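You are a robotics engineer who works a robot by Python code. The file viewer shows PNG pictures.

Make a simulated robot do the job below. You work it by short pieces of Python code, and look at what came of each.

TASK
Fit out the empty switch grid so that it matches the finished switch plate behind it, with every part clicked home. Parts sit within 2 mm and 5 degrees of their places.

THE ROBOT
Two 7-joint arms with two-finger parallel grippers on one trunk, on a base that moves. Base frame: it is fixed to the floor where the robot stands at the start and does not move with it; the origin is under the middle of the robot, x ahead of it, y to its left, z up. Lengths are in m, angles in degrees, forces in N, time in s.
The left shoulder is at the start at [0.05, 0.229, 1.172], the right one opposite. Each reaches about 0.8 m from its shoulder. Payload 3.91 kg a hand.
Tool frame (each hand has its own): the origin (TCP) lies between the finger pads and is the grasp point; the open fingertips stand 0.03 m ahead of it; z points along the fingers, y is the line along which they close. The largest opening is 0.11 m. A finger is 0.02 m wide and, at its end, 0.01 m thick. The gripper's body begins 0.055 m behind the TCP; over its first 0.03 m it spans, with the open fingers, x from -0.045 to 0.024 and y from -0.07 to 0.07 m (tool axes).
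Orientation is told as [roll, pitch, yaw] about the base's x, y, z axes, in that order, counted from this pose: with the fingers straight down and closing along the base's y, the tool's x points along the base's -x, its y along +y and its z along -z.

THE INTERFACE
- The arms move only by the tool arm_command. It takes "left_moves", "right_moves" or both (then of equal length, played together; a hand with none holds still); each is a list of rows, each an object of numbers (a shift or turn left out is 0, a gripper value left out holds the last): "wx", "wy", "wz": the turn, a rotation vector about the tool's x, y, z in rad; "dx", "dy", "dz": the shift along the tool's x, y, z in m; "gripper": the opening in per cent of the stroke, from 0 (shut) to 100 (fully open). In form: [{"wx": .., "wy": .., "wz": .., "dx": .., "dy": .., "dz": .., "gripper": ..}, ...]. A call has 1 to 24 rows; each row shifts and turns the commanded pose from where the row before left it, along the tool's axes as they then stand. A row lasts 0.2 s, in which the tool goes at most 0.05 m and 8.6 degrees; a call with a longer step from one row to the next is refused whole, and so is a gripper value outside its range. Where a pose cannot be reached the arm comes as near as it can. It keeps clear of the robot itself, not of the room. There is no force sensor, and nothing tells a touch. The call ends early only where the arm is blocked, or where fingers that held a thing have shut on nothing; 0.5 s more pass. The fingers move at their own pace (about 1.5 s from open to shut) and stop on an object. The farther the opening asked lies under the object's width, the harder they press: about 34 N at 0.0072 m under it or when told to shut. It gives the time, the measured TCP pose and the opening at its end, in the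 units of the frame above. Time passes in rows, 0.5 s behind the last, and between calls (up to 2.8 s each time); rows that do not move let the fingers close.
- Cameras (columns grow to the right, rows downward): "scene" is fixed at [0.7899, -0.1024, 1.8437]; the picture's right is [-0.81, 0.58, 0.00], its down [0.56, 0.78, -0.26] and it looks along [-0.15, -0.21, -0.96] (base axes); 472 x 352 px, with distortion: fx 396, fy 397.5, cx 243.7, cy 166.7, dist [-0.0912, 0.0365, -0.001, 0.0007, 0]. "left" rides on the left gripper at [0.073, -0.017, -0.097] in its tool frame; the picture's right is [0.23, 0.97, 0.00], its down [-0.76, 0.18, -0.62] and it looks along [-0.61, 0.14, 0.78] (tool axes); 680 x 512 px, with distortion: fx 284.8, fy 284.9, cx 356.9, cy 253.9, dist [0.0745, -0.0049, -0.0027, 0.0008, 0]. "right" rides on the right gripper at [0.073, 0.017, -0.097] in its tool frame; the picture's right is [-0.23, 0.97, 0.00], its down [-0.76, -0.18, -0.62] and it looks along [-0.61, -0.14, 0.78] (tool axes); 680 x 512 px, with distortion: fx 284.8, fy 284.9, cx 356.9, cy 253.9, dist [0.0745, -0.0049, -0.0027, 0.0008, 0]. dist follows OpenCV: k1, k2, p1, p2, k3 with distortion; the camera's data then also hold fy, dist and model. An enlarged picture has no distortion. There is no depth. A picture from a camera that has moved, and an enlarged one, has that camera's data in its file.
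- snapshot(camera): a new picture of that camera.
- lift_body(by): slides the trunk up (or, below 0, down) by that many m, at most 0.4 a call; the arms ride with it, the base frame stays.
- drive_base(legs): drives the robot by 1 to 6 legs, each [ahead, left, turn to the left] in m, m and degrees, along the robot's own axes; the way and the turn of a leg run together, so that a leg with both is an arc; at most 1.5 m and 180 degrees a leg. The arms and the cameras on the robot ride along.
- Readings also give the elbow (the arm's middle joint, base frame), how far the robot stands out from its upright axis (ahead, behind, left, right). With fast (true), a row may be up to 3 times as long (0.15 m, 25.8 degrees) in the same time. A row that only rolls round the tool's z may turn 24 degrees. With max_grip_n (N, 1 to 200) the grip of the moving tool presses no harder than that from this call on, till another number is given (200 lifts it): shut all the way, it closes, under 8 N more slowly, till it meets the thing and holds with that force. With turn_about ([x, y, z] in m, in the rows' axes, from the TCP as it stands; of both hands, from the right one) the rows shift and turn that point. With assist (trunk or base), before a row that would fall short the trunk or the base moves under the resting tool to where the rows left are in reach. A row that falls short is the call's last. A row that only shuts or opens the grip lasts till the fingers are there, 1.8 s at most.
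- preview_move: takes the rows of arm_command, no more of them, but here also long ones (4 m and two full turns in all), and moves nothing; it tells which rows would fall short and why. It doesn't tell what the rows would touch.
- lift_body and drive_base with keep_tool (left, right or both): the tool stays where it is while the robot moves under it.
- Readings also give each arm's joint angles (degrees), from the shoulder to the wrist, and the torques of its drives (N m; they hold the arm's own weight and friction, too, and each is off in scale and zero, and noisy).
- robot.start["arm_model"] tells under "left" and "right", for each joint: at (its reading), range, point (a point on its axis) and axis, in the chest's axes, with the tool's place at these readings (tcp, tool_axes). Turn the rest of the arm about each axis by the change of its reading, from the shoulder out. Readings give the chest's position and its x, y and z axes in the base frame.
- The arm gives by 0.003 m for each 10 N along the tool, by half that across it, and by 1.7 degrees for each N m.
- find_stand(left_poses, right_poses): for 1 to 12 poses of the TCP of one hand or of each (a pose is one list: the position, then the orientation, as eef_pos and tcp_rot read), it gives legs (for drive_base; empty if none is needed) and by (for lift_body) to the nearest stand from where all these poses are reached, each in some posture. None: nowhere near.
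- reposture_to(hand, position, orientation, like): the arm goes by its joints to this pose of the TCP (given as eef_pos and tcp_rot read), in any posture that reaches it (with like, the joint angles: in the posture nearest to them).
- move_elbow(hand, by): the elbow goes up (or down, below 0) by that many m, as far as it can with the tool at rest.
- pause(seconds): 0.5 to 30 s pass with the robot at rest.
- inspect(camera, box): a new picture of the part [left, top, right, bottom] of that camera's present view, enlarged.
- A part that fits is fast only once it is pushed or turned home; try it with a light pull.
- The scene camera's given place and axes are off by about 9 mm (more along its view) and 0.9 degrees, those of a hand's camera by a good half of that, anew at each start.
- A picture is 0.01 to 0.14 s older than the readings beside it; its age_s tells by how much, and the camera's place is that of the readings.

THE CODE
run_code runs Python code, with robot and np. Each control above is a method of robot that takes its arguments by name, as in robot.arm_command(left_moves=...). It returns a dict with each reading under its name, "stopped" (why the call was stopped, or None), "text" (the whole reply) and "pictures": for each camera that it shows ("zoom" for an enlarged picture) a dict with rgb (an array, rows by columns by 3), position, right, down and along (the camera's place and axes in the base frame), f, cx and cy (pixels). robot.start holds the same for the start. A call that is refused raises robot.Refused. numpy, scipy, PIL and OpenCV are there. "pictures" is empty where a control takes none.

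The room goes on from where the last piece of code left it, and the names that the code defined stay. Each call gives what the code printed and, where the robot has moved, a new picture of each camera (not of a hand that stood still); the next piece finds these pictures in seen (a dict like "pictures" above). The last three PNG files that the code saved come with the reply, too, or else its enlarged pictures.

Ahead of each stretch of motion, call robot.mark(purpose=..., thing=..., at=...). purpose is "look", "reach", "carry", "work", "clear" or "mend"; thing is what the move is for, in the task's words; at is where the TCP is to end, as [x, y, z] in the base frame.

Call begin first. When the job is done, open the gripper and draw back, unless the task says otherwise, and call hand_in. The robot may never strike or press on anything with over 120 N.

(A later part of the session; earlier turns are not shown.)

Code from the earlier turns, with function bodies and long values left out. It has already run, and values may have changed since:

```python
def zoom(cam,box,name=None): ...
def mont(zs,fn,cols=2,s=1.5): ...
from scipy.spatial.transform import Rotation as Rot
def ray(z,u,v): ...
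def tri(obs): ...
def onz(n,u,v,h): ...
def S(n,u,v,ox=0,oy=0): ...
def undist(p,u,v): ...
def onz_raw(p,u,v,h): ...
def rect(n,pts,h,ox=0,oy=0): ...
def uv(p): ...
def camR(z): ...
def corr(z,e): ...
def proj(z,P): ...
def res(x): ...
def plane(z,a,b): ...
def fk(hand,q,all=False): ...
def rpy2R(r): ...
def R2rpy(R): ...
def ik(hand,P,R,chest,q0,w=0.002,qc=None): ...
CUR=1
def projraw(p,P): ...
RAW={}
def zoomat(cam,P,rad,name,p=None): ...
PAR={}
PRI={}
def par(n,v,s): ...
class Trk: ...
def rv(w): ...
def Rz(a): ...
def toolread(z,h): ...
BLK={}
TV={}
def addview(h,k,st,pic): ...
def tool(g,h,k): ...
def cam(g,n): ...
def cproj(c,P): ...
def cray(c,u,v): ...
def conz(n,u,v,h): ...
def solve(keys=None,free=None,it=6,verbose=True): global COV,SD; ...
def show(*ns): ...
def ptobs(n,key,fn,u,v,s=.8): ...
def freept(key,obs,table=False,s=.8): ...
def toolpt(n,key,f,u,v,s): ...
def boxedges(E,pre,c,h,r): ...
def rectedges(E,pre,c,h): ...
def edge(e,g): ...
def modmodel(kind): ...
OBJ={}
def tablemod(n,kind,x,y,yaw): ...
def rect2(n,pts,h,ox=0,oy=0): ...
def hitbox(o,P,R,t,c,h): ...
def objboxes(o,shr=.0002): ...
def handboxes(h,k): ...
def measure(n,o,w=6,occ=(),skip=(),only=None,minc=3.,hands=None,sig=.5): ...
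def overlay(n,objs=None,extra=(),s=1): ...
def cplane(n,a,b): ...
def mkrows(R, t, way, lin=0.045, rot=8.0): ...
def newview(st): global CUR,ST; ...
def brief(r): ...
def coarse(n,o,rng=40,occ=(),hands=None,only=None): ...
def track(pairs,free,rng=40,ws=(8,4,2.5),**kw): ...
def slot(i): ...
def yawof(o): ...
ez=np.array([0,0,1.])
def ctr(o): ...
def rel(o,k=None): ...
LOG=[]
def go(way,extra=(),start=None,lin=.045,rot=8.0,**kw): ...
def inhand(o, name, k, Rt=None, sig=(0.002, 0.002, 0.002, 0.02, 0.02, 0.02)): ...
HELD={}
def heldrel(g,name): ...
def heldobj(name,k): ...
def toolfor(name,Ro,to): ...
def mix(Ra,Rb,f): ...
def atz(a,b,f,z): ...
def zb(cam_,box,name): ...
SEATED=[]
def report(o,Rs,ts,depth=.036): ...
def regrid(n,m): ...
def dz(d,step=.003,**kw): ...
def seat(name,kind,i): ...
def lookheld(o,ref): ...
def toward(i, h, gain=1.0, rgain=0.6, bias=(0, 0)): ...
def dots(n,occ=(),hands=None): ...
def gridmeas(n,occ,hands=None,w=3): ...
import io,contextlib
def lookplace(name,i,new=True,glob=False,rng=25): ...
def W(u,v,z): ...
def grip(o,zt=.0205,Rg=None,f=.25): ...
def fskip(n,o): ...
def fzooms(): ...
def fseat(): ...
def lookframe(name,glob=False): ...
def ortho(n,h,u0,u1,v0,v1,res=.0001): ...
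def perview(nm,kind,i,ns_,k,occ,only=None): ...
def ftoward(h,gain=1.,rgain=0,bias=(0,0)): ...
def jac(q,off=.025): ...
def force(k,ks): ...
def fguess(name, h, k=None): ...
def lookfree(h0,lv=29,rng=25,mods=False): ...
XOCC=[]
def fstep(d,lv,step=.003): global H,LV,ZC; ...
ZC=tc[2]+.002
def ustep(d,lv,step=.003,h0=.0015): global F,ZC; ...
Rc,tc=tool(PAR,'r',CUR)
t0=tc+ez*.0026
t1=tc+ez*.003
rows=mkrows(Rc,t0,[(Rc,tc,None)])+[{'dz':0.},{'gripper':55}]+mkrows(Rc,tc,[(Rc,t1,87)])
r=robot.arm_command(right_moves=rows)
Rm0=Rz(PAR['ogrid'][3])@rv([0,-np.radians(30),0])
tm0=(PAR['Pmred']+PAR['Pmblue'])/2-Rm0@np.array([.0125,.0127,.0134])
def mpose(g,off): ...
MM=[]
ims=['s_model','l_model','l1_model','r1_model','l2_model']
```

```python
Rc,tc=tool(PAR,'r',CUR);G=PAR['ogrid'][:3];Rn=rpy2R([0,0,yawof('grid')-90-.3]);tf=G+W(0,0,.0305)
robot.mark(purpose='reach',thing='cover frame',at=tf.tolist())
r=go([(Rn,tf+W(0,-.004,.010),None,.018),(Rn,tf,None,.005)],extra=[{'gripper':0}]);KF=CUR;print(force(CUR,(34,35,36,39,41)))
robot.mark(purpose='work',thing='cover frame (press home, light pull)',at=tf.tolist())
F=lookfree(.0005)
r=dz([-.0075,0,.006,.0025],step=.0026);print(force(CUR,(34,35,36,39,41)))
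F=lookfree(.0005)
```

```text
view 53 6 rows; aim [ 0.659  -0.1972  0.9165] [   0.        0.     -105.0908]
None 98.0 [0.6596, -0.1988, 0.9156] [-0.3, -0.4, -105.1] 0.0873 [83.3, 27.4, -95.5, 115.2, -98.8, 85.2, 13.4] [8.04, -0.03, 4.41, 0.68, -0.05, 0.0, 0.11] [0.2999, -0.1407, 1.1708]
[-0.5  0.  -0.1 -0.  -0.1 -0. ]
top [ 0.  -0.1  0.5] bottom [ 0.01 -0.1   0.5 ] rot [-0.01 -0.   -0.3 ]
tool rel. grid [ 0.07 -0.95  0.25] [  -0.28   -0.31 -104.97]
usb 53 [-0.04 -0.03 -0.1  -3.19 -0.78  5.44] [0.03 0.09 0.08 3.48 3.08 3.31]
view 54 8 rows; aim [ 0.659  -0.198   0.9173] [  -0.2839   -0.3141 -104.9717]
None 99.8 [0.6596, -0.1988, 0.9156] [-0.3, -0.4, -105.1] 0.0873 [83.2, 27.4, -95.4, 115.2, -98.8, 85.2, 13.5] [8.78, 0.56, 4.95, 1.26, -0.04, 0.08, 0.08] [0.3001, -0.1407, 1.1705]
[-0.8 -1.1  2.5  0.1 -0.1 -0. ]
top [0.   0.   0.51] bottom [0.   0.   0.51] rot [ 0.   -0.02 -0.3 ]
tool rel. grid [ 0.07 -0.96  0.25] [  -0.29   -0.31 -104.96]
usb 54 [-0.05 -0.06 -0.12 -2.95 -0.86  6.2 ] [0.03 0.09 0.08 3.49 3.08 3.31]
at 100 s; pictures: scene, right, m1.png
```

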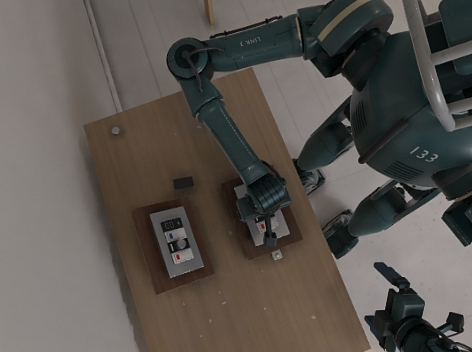

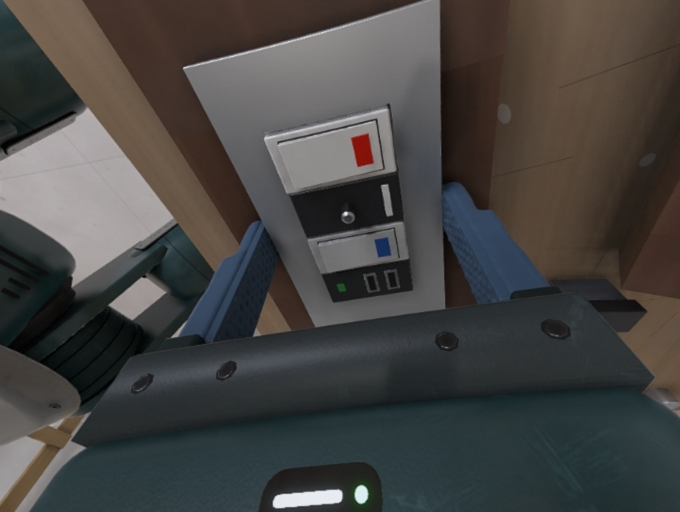

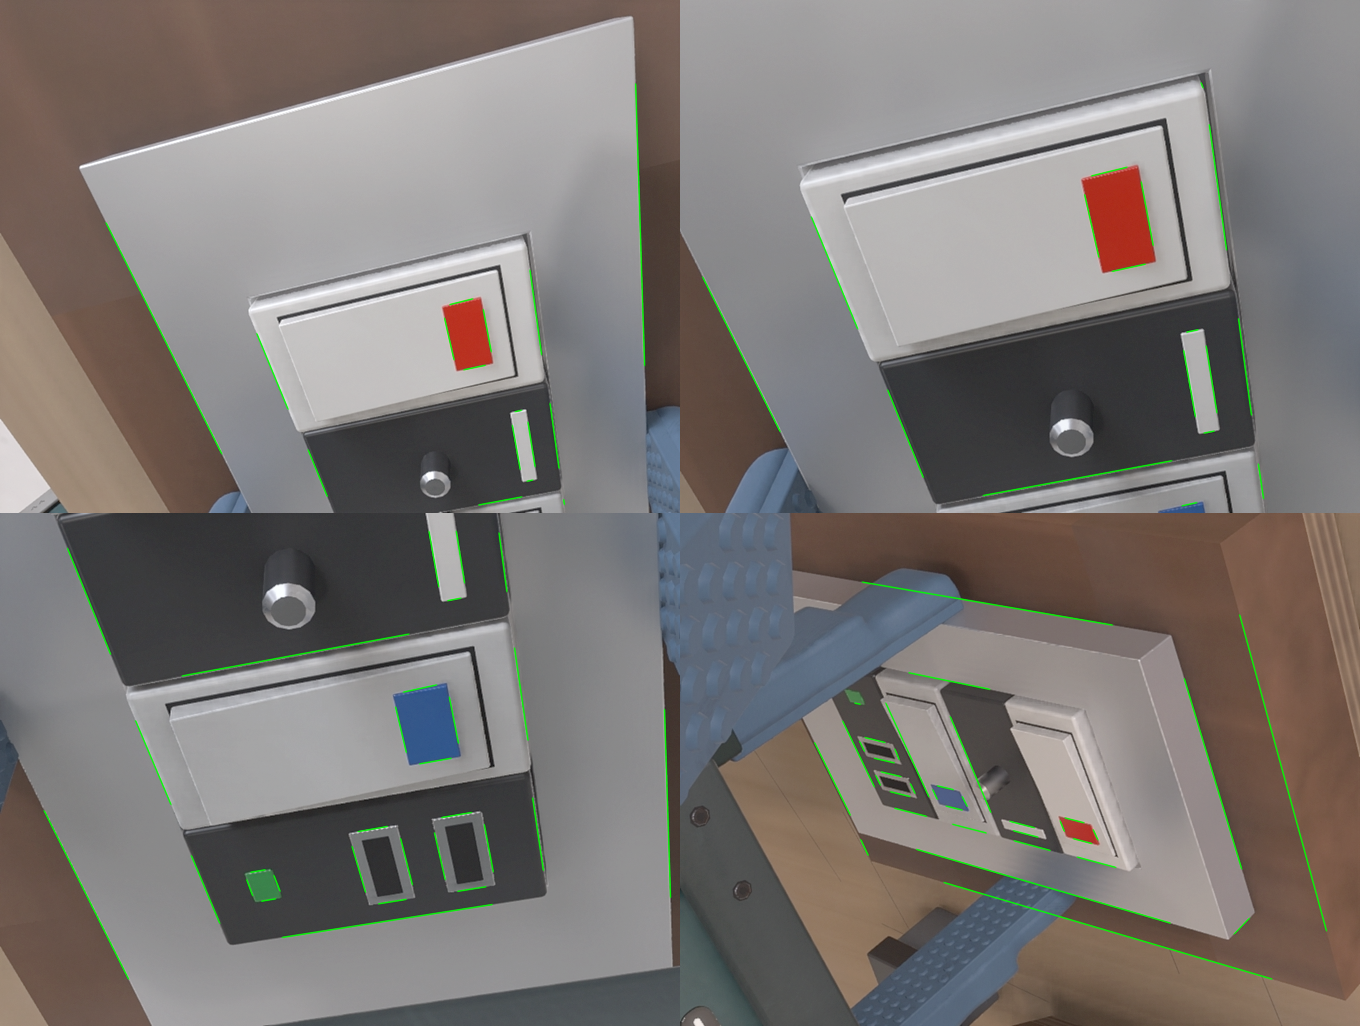

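```python
r=dz([.0007]);print(force(CUR,(34,35,36,39,41,53)))
F=lookfree(.0005)
if abs(PAR['q'+F][2]-.0005)<.0002:
    Rc,tc=tool(PAR,'r',CUR);t0=tc+ez*.0017;t1=tc.copy();t1[2]=G[2]+.0425
    Rn=rpy2R([0,0,yawof('grid')-90-.15]);tu=G+W(-.0002,.0384,.0394)
    robot.mark(purpose='clear',thing='cover frame',at=t1.tolist())
    brief(robot.arm_command(right_moves=mkrows(Rc,t0,[(Rc,tc,None)])+[{'gripper':87}]+mkrows(Rc,tc,[(Rc,t1,None,.007)])))
    robot.mark(purpose='mend',thing='red rocker switch (test and press again)',at=tu.tolist())
    r=go([(Rn,tu+ez*.003,55,.013),(Rn,tu,None,.002)],start=(Rc,t1))
    try: F=lookfree(.0005,mods=True)
    except Exception as e: print(repr(e))
```

```text
view 55 1 rows; aim [ 0.659 -0.198  0.917] [  -0.2928   -0.3146 -104.9648]
None 100.2 [0.6596, -0.1988, 0.9156] [-0.3, -0.4, -105.1] 0.0873 [83.2, 27.4, -95.4, 115.2, -98.8, 85.2, 13.5] [9.41, 0.25, 5.68, 0.93, 0.14, 0.23, -0.02] [0.3001, -0.1407, 1.1707]
[-0.4 -1.3  5.2 -0.   0.   0.1]
top [ 0.01 -0.11  0.49] bottom [ 0.01 -0.11  0.49] rot [ 0.    0.01 -0.3 ]
tool rel. grid [ 0.07 -0.96  0.25] [  -0.28   -0.31 -104.97]
usb 55 [-0.05 -0.05 -0.12 -3.04 -0.88  6.3 ] [0.03 0.09 0.08 3.49 3.09 3.32]
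None 101.7 [0.6596, -0.198, 0.9279] [-0.3, -0.4, -105.1] 0.0954 [85.4, 27.5, -95.3, 115.7, -96.6, 85.4, 13.7] [7.74, 0.12, 4.41, 0.33, -0.05, 0.02, 0.06] [0.2999, -0.1407, 1.1702]
view 56 6 rows; aim [ 0.6686 -0.16    0.9254] [   0.        0.     -104.9408]
None 103.2 [0.6686, -0.1591, 0.9255] [-0.1, 0.1, -105.0] 0.0603 [84.8, 20.3, -94.9, 109.3, -96.8, 85.3, 14.4] [7.98, -0.27, 4.47, 0.38, -0.11, -0.15, -0.06] [0.2999, -0.1407, 1.1702]
top [-0.02 -0.1   0.49] bottom [-0.02 -0.11  0.49] rot [-0.01  0.   -0.3 ]
tool rel. grid [ 0.03 38.33  9.4 ] [  -0.13    0.11 -104.97]
red 56 [-0.21 -0.16  0.34 -0.95  4.22  0.08] [0.02 0.07 0.08 4.63 3.24 2.79]
dim 56 [ 0.23 -0.02 -0.14  1.59 -4.75  0.09] [0.02 0.09 0.08 3.85 2.61 2.32]
blue 56 [ 0.08  0.01  0.16 -2.24  0.75  4.09] [0.03 0.14 0.12 3.64 3.46 3.74]
usb 56 [-0.01  0.09 -0.04 -1.5   0.65  3.61] [0.05 0.22 0.16 5.18 4.41 6.96]
at 103 s; pictures: scene, right, m1.png
```

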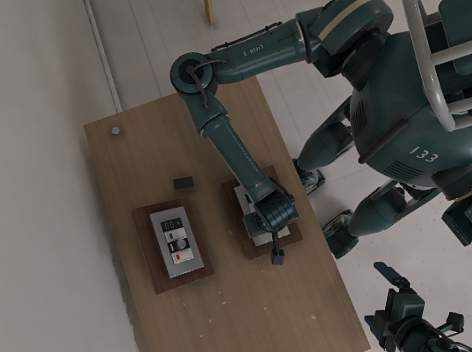

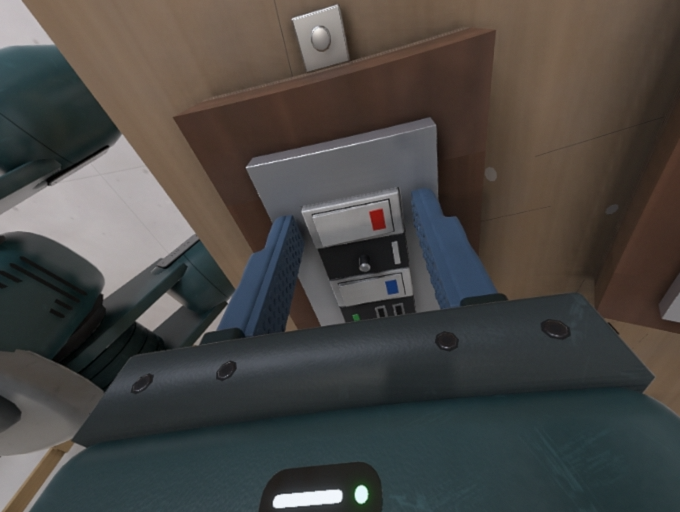

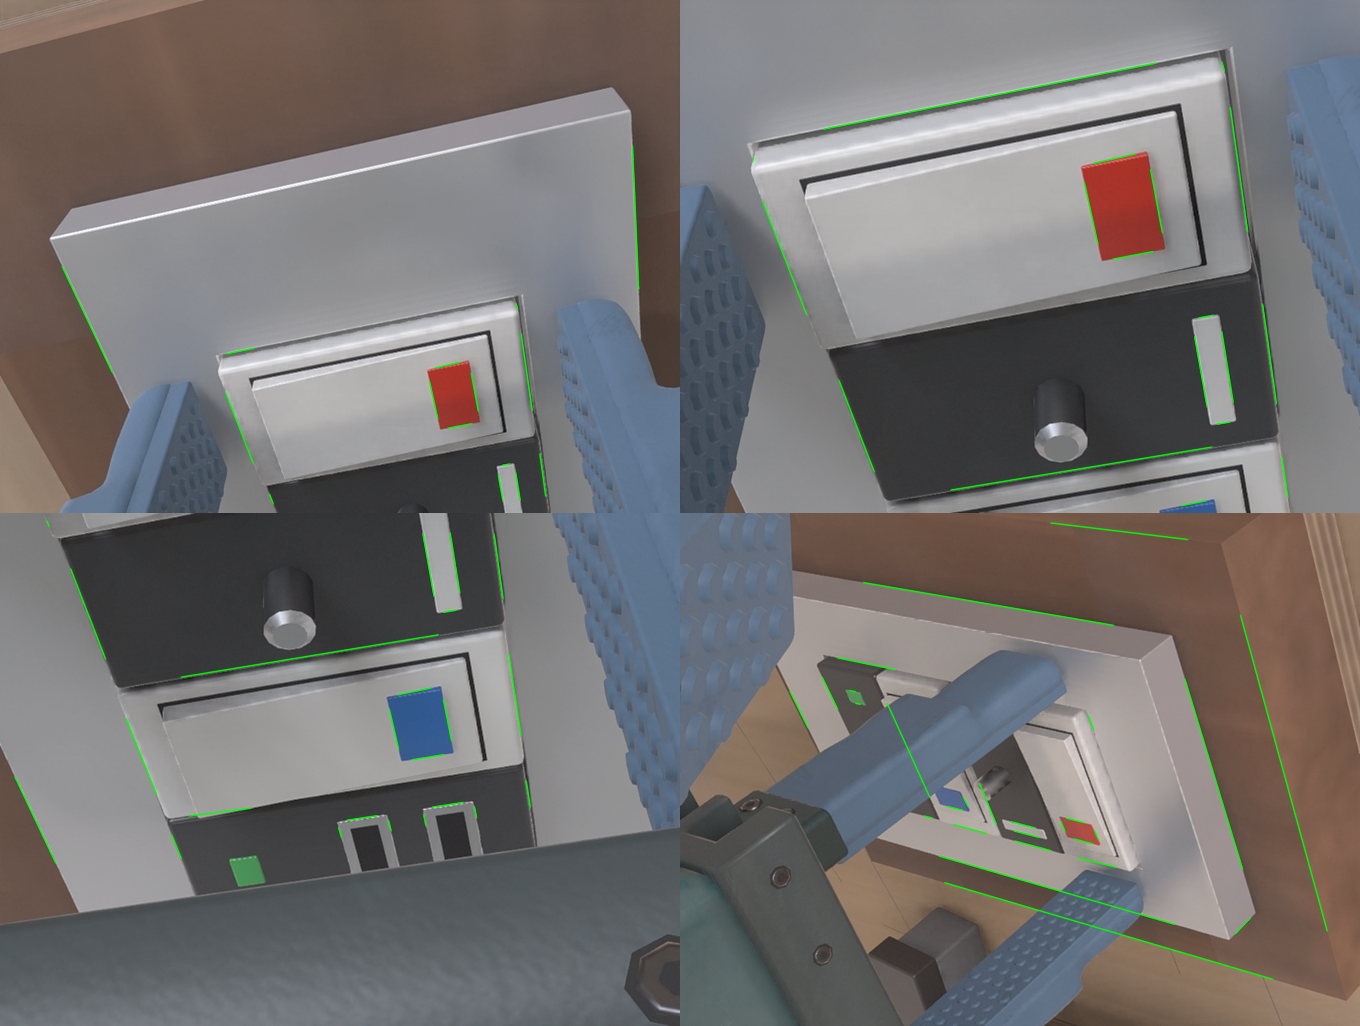

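```python
def lookmod(nm,kind,i,lv=29,base=(5,6,56)):
    # camera poses from the frame and the other modules, then this module's pose
    k=CUR;o=F;occ=[o]+SEATED+XOCC;hs=[('r',k),('l',k)];G=PAR['ogrid'][:3];ns=[];oth=[s for s in SEATED if s!='S'+nm]
    for j,(v0,v1,hu) in enumerate(((.03,.08,.046),(-.002,.053,.028),(-.055,.002,.04))):
        q=projraw(RAW['right'],[G+W(a*hu,b,.012) for a in(-1,1) for b in(v0,v1)]);lo=np.maximum(q.min(0),0);hi=np.minimum(q.max(0),[680,340])
        if hi[1]-lo[1]>30: ns.append(zb('right',[*lo,*hi],f'f{j+1}'))
    d=zb('left',[205,185,335,283],'grid')
    with contextlib.redirect_stdout(io.StringIO()):
        track([(ns[-1],'Sblue'),(ns[-2],'Sdim')],[f'vr{k}'],occ=occ,rng=25,skip=('b',))
        Rl_,tl_=tool(PAR,'l',lv);e=PAR[f'vl{k}'];e[:3]=tl_-TV['l',k][1];e[3:]=Rot.from_matrix(Rl_@TV['l',k][0].T).as_rotvec()
        for w in(7,4,2.5):
            if GR[0] is not None: PAR['q'+nm][2]=tool(PAR,'r',k)[1][2]-GR[0]
            for n in ns:
                measure(n,o,w,skip=fskip(n,o)+('j','i'),occ=SEATED)
                for s in oth: measure(n,s,w,occ=occ,skip=('b',))
            measure(d,o,w,skip=fskip(d,o)+('j','i'),hands=hs,occ=SEATED);measure(d,'wood',w,occ=occ,hands=hs)
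            for s in oth: measure(d,s,w,occ=occ,skip=('b',),hands=hs)
            solve([q for q in BLK if q[1] in ns+[d]],[f'vr{k}',f'vl{k}'])
    R,t=tool(PAR,'r',k);perview(nm,kind,i,ns+[d],k,occ);PAR['q'+nm]=PAR['qtmp'].copy()
    print('   tips',(1000*fseat()[0].T@(t+R[:,2]*.03-G)).round(2),'force',force(k,base),'overshoot',round(1000*(t[2]-ZC),2))
    mont([overlay(n) for n in ns+[d]],'m1.png',s=1)
Rc,tc=tool(PAR,'r',CUR);GR=[tc[2]-.00032];ZC=tc[2]-.0085
robot.mark(purpose='work',thing='red rocker switch (press home)',at=tc.tolist())
r=robot.arm_command(right_moves=[{'gripper':0}]+mkrows(Rc,tc,[(Rc,tc-ez*.0085,None,.003)])+[{'dz':0.}]);newview(r);brief(r)
lookmod('red','rocker',3,9)
```

```text
None 104.5 [0.6682, -0.1588, 0.9252] [0.5, -0.3, -105.1] 0.049 [84.8, 20.0, -95.1, 109.3, -97.4, 85.4, 14.8] [4.8, -0.39, 1.23, -0.19, -0.35, -0.61, 0.05] [0.2989, -0.1411, 1.1714]
red 57 [-0.09 -0.11  0.13 -1.51  0.86  1.56] [0.03 0.11 0.14 4.76 5.55 4.74]
   tips [-0.09 38.53  9.13] force [  0.5   2.4 -12.6  -0.   -0.1  -0.1] overshoot 8.23
at 105 s; pictures: scene, right, m1.png
```

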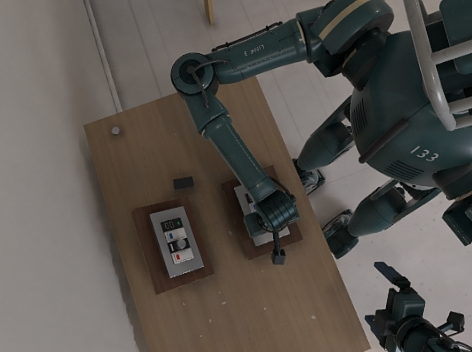

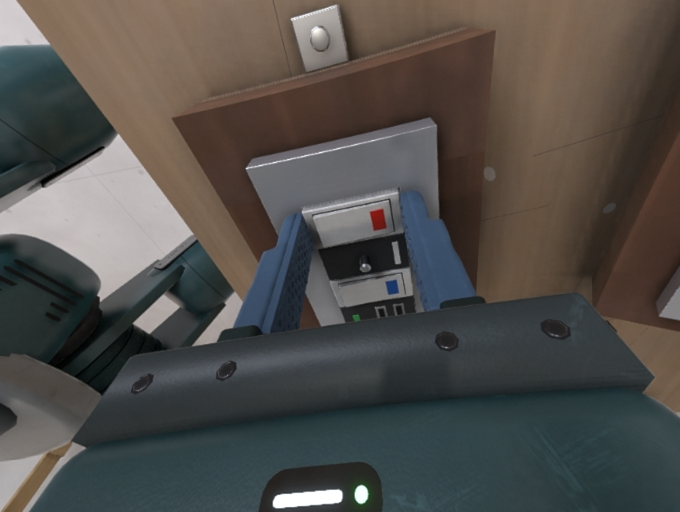

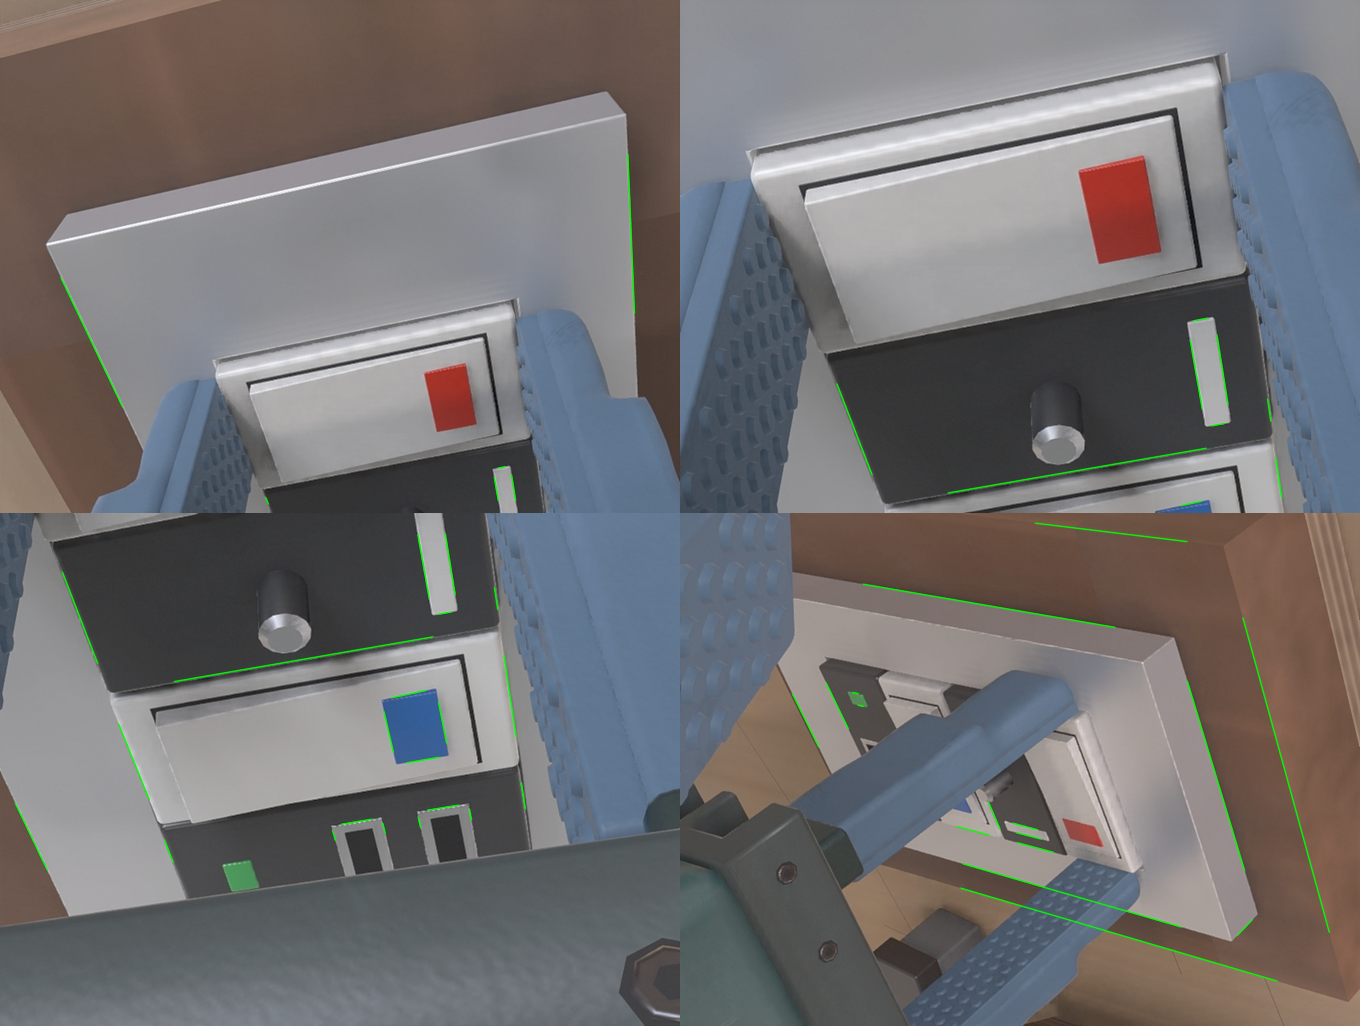

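```python
def mstep(d,lv=29,step=.003,who=('red','rocker',3),base=(5,6,56)):
    global ZC
    with contextlib.redirect_stdout(io.StringIO()): r=dz(d,step=step)
    ZC+=np.sum(d);print(r['stopped'],r['time_s'],r['right_gripper_width'],end=' ');lookmod(*who,lv,base)
mstep([.008,.0028,0,0],10)
for j in range(3):
    mstep([.0012,0,0,0],10)
    if PAR['qred'][2]>.0005: break
```

```text
None 105.8 0.049 red 58 [-0.01 -0.05  0.34 -2.09  4.28  1.32] [0.03 0.09 0.13 4.74 5.3  4.41]
   tips [-0.01 38.56  9.27] force [ 0.1 -1.3  6.5  0.   0.   0. ] overshoot -2.42
None 106.7 0.049 red 59 [ 0.07 -0.04  1.57 -2.56  7.79  1.68] [0.03 0.08 0.11 3.83 4.23 3.18]
   tips [ 0.07 38.59 10.51] force [ 0.6 -0.7  7.1 -0.  -0.  -0. ] overshoot -2.39
at 107 s; pictures: scene, m1.png
```

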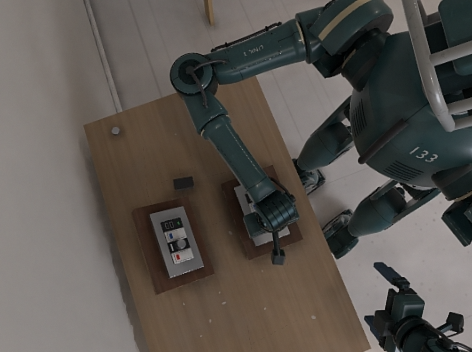

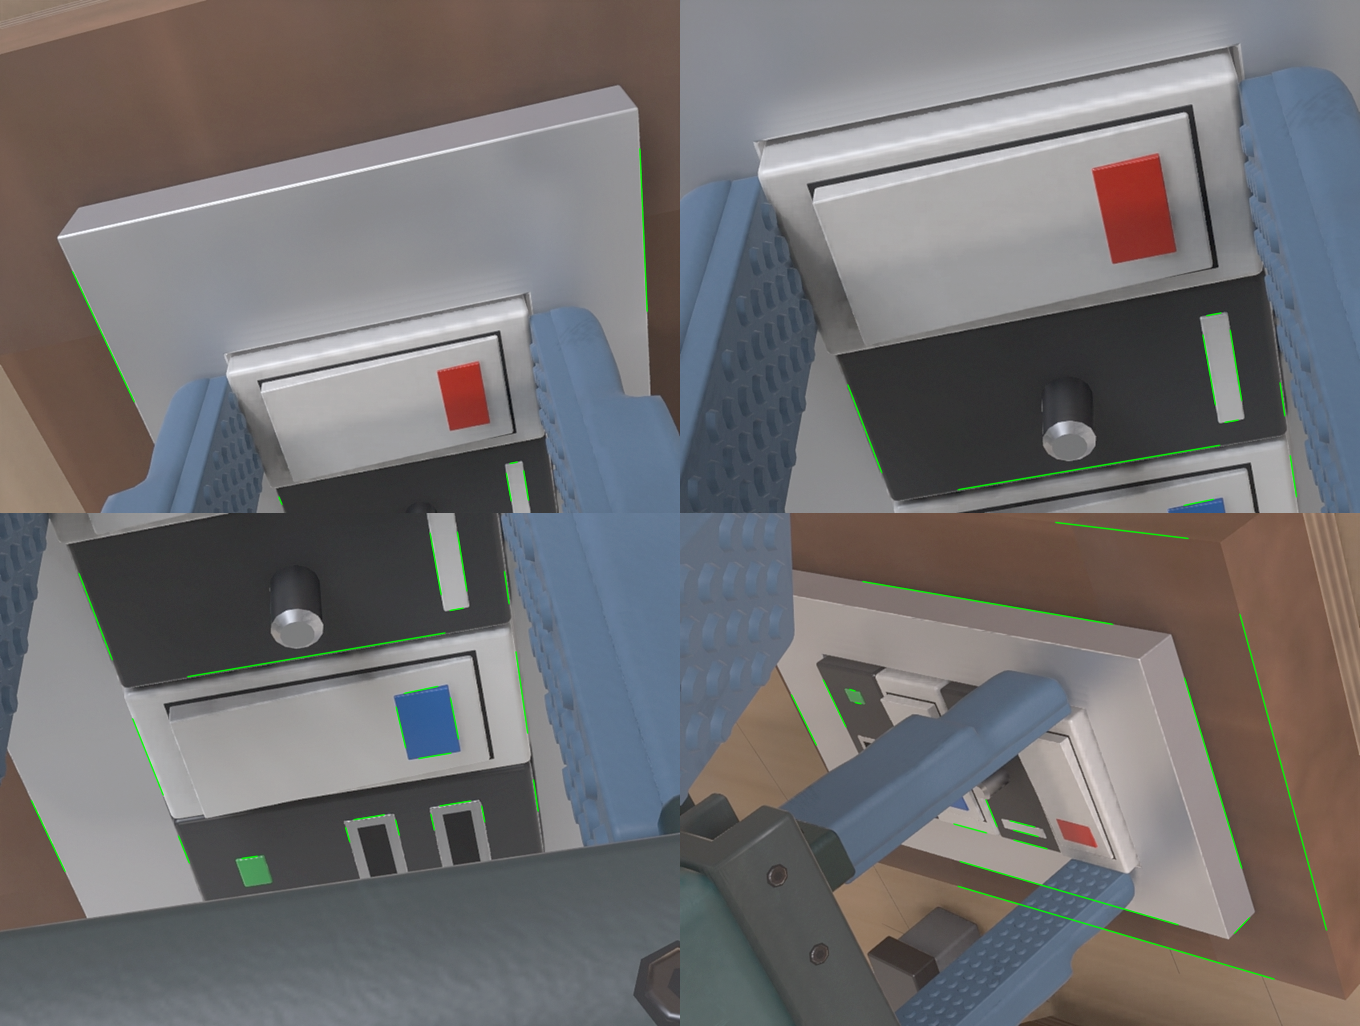

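```python
robot.mark(purpose='mend',thing='red rocker switch (lift clear)',at=(tool(PAR,'r',CUR)[1]+ez*.006).tolist())
for j in range(4):
    mstep([.002],10)
    if force(CUR,(5,6,56))[2]<2.5: break
```

```text
None 107.2 0.049 red 60 [ 0.19 -0.02  3.68 -3.05  9.5   0.46] [0.02 0.07 0.1  3.79 3.95 3.02]
   tips [ 0.19 38.61 12.62] force [ 0.1 -0.7  7.2 -0.  -0.1 -0.1] overshoot -2.28
None 107.8 0.049 red 61 [ 0.27 -0.01  5.33 -2.67 10.14  0.09] [0.02 0.06 0.09 3.72 3.6  2.84]
   tips [ 0.28 38.6  14.23] force [ 0.2 -0.8  7.5  0.  -0.1 -0. ] overshoot -2.67
None 108.4 0.049 red 62 [ 0.41  0.1  12.55 -4.08  7.4  -0.56] [0.02 0.05 0.07 3.34 3.23 2.32]
   tips [ 0.43 38.67 21.43] force [ 0.3  0.   2.8  0.  -0.  -0.1] overshoot 2.53
None 108.9 0.049 red 63 [ 0.26  0.15 13.6  -4.5   6.09 -1.91] [0.02 0.05 0.07 3.32 3.23 2.31]
   tips [ 0.28 38.73 22.5 ] force [-1.1  0.4  2.8 -0.1 -0.2 -0.1] overshoot 1.6
at 109 s; pictures: scene, right, m1.png
```

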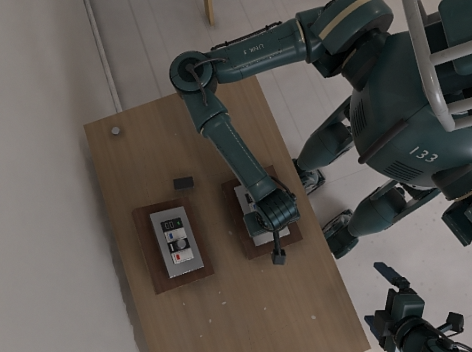

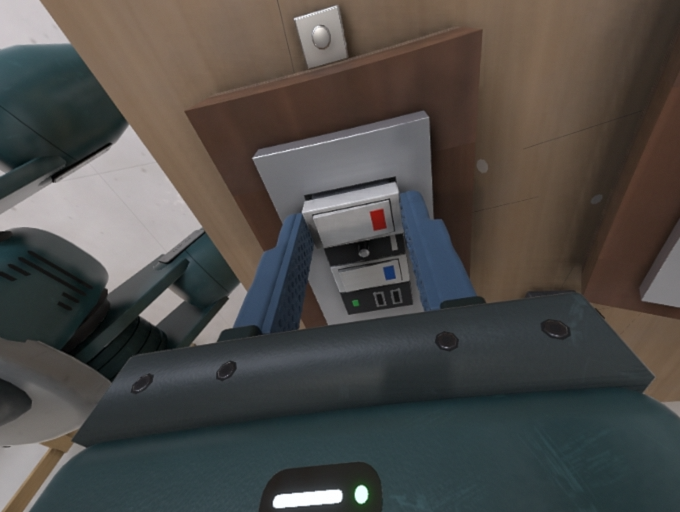

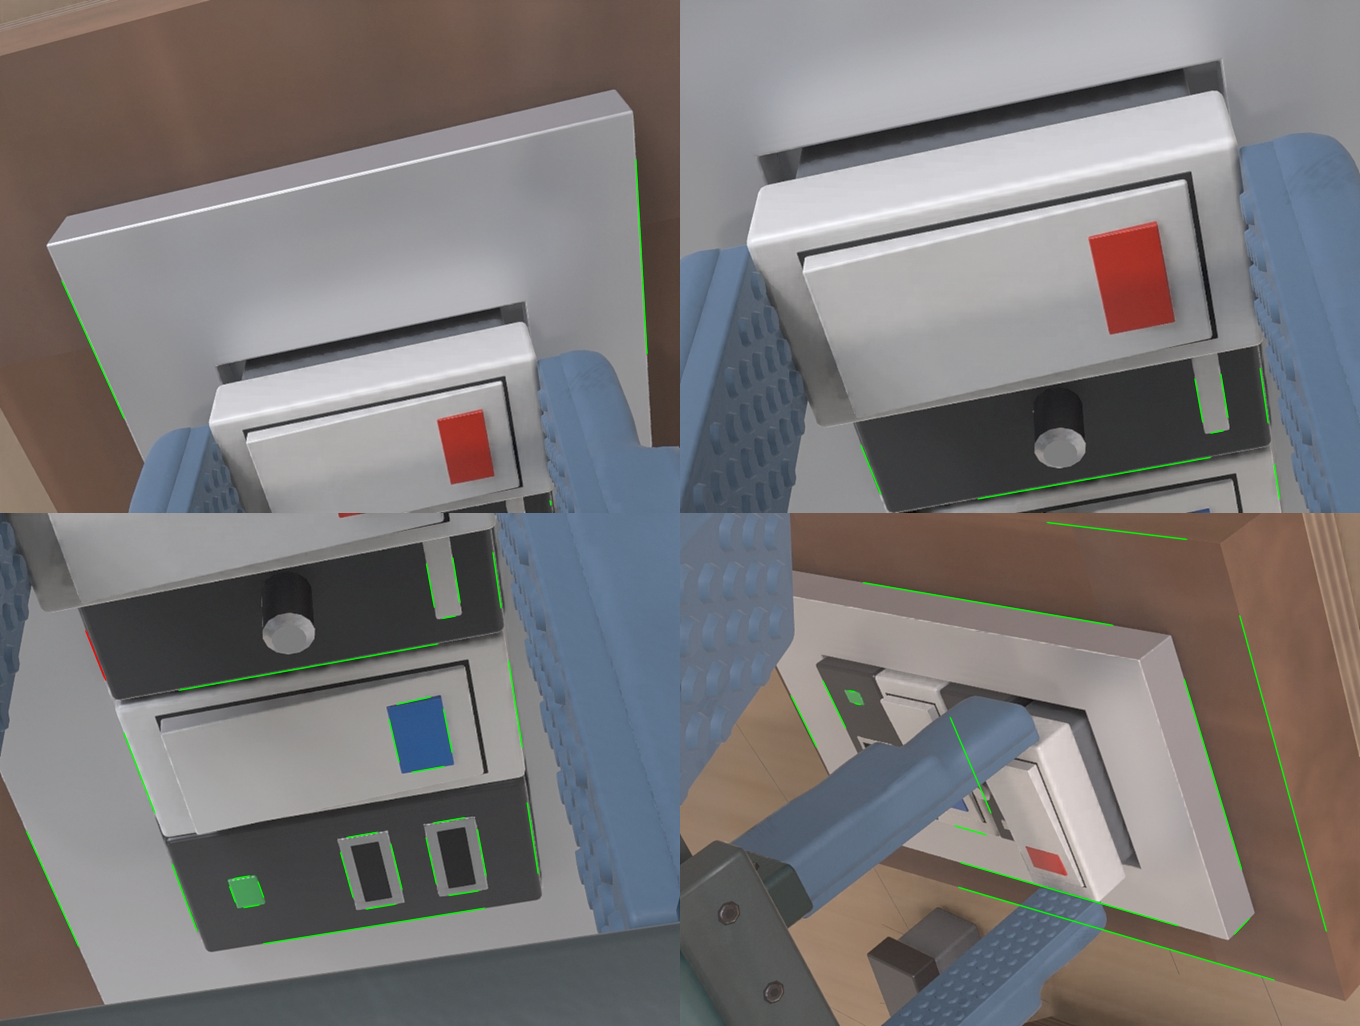

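```python
robot.mark(purpose='work',thing='red rocker switch (click home)',at=(tool(PAR,'r',CUR)[1]-ez*.0135).tolist())
mstep([-.0065],29)
if PAR['qred'][2]<.0082:
    mstep([-.004],30)
```

```text
None 110.0 0.049 red 64 [ 0.18  0.12 10.1  -3.87  7.18 -0.64] [0.02 0.05 0.08 3.36 3.25 2.33]
   tips [ 0.2  38.69 18.96] force [ 0.1  1.4 -2.4  0.   0.  -0. ] overshoot 4.56
at 110 s; pictures: scene, right, m1.png
```

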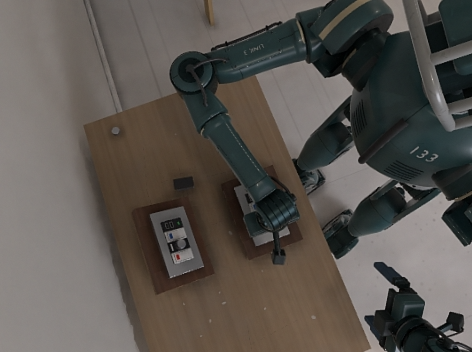

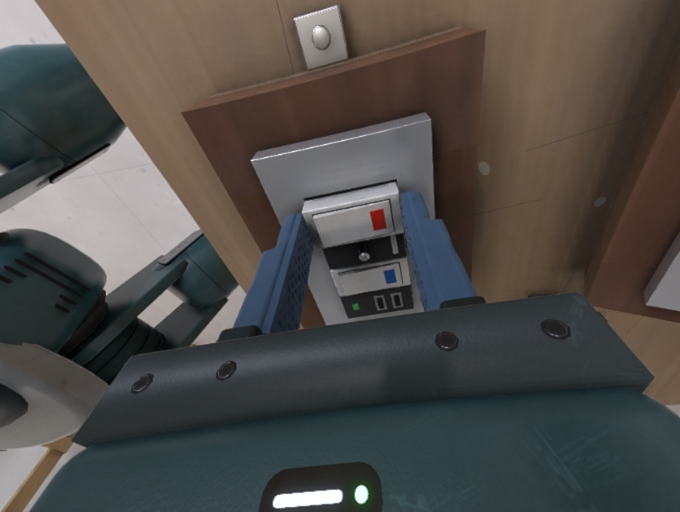

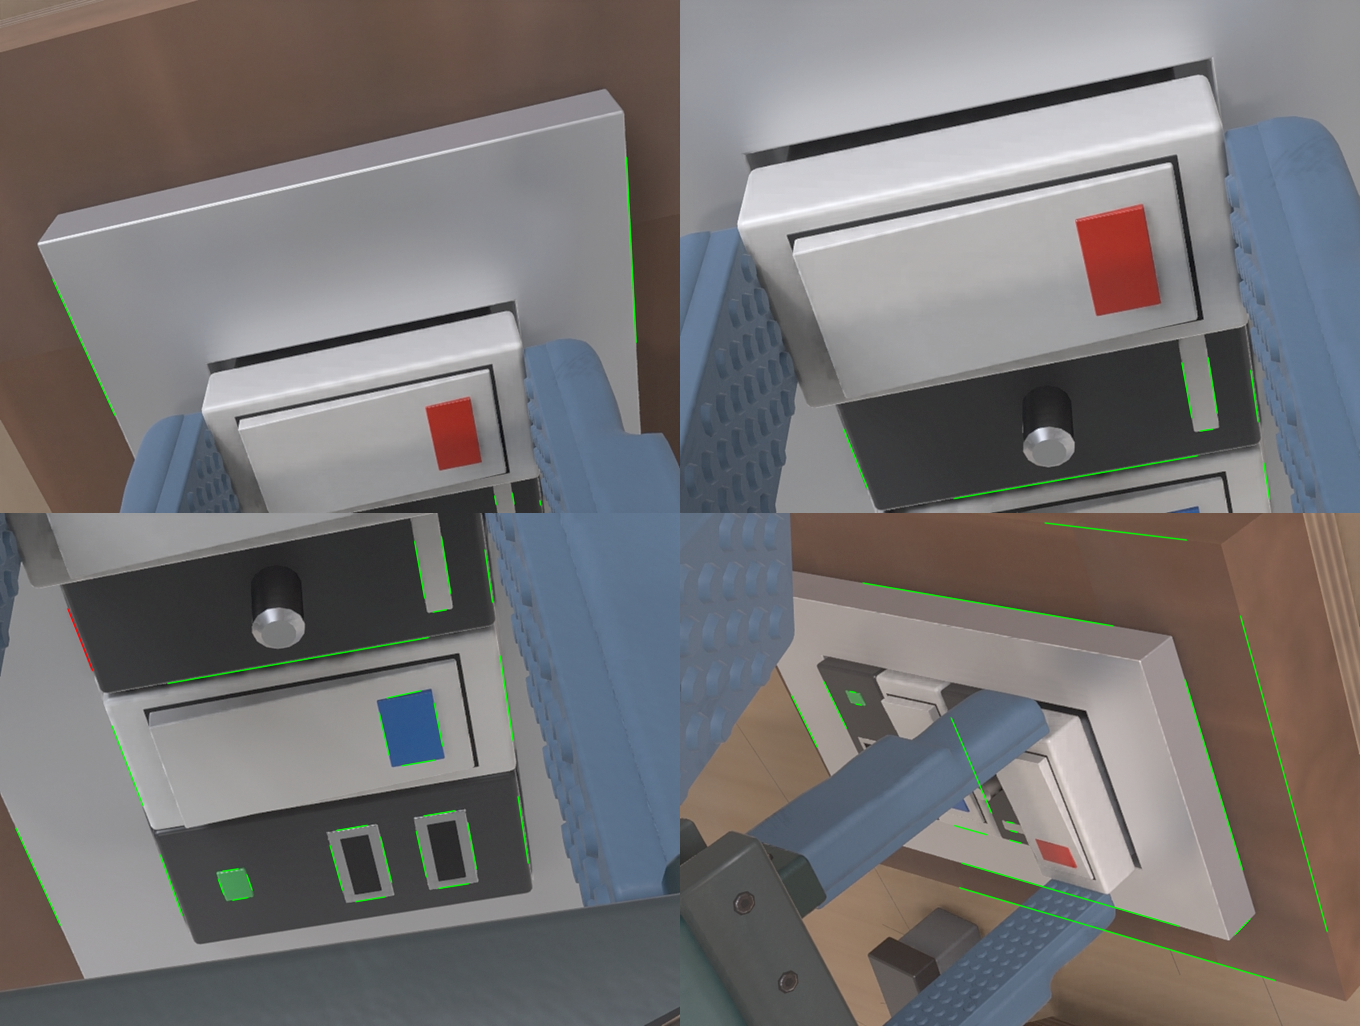

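```python
mstep([-.004],29)
if PAR['qred'][2]<.0082:
    mstep([-.004],30)
    mstep([-.003],30)
```

```text
None 110.7 0.049 red 65 [ 0.13 -0.11  7.95 -3.53  7.03 -1.9 ] [0.02 0.06 0.09 3.56 3.49 2.47]
   tips [ 0.14 38.42 16.77] force [ 0.1  2.3 -5.9 -0.  -0.  -0. ] overshoot 6.37
None 111.5 0.049 red 66 [ 0.2  -0.06  4.5  -2.71  6.84  0.29] [0.02 0.06 0.09 3.72 3.67 2.88]
   tips [ 0.21 38.5  13.32] force [ 0.2  2.5 -6.7 -0.  -0.  -0. ] overshoot 6.92
None 112.0 0.049 red 67 [ 0.26 -0.07  1.89 -2.97  7.13 -0.01] [0.03 0.07 0.1  3.82 4.05 3.09]
   tips [ 0.28 38.56 10.83] force [ 0.3  2.3 -6.5 -0.  -0.   0. ] overshoot 7.43
at 112 s; pictures: scene, right, m1.png
```

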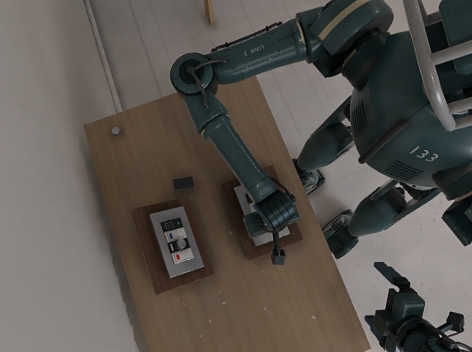

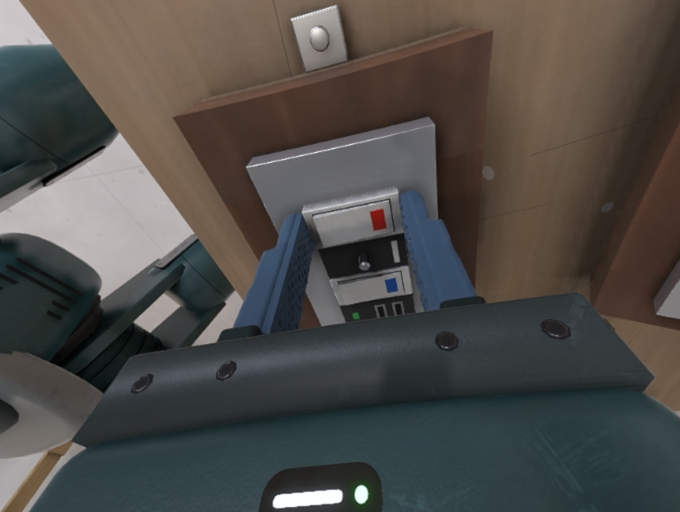

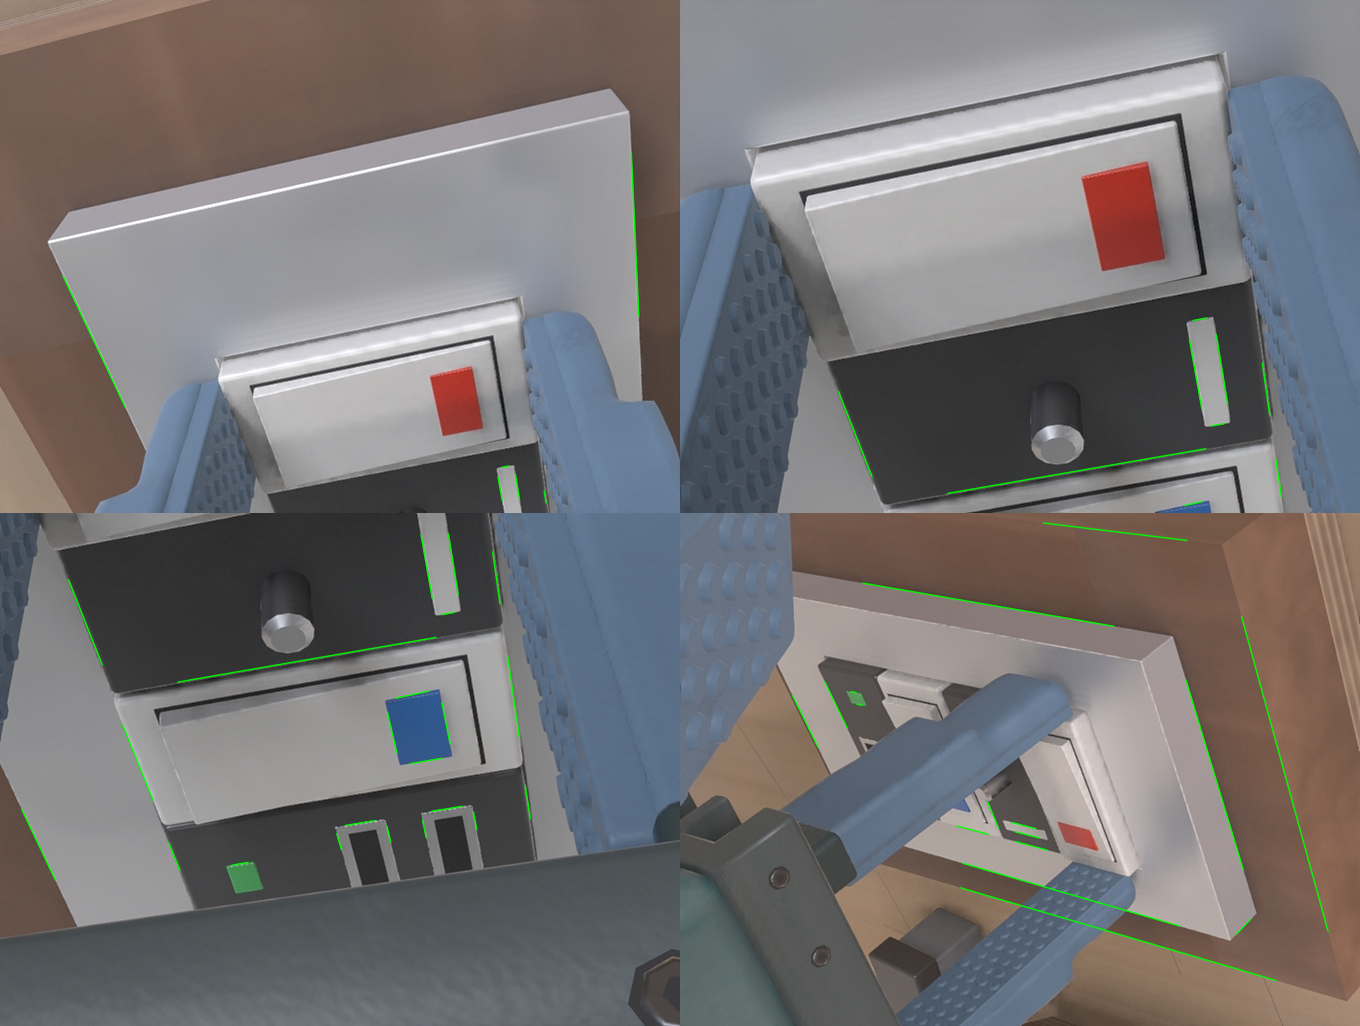

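```python
mstep([-.008,0],9)
fz=force(CUR,(5,6,56))[2]
robot.mark(purpose='work',thing='red rocker switch (light pull)',at=tool(PAR,'r',CUR)[1].tolist())
mstep([(-fz+3)/2000.],29)
```

```text
None 112.9 0.049 red 68 [ 0.29 -0.02  0.22 -2.71  4.77  1.53] [0.03 0.09 0.13 4.68 5.28 4.82]
   tips [ 0.31 38.64  9.16] force [  1.    4.8 -17.4   0.1   0.1   0. ] overshoot 13.76
None 113.9 0.049 red 69 [ 0.29  0.01  0.24 -2.66  5.2   2.23] [0.03 0.09 0.12 4.68 5.27 4.73]
   tips [ 0.31 38.67  9.13] force [-0.5 -0.1 -0.2  0.  -0.1 -0.1] overshoot 3.54
at 114 s; pictures: scene, m1.png
```

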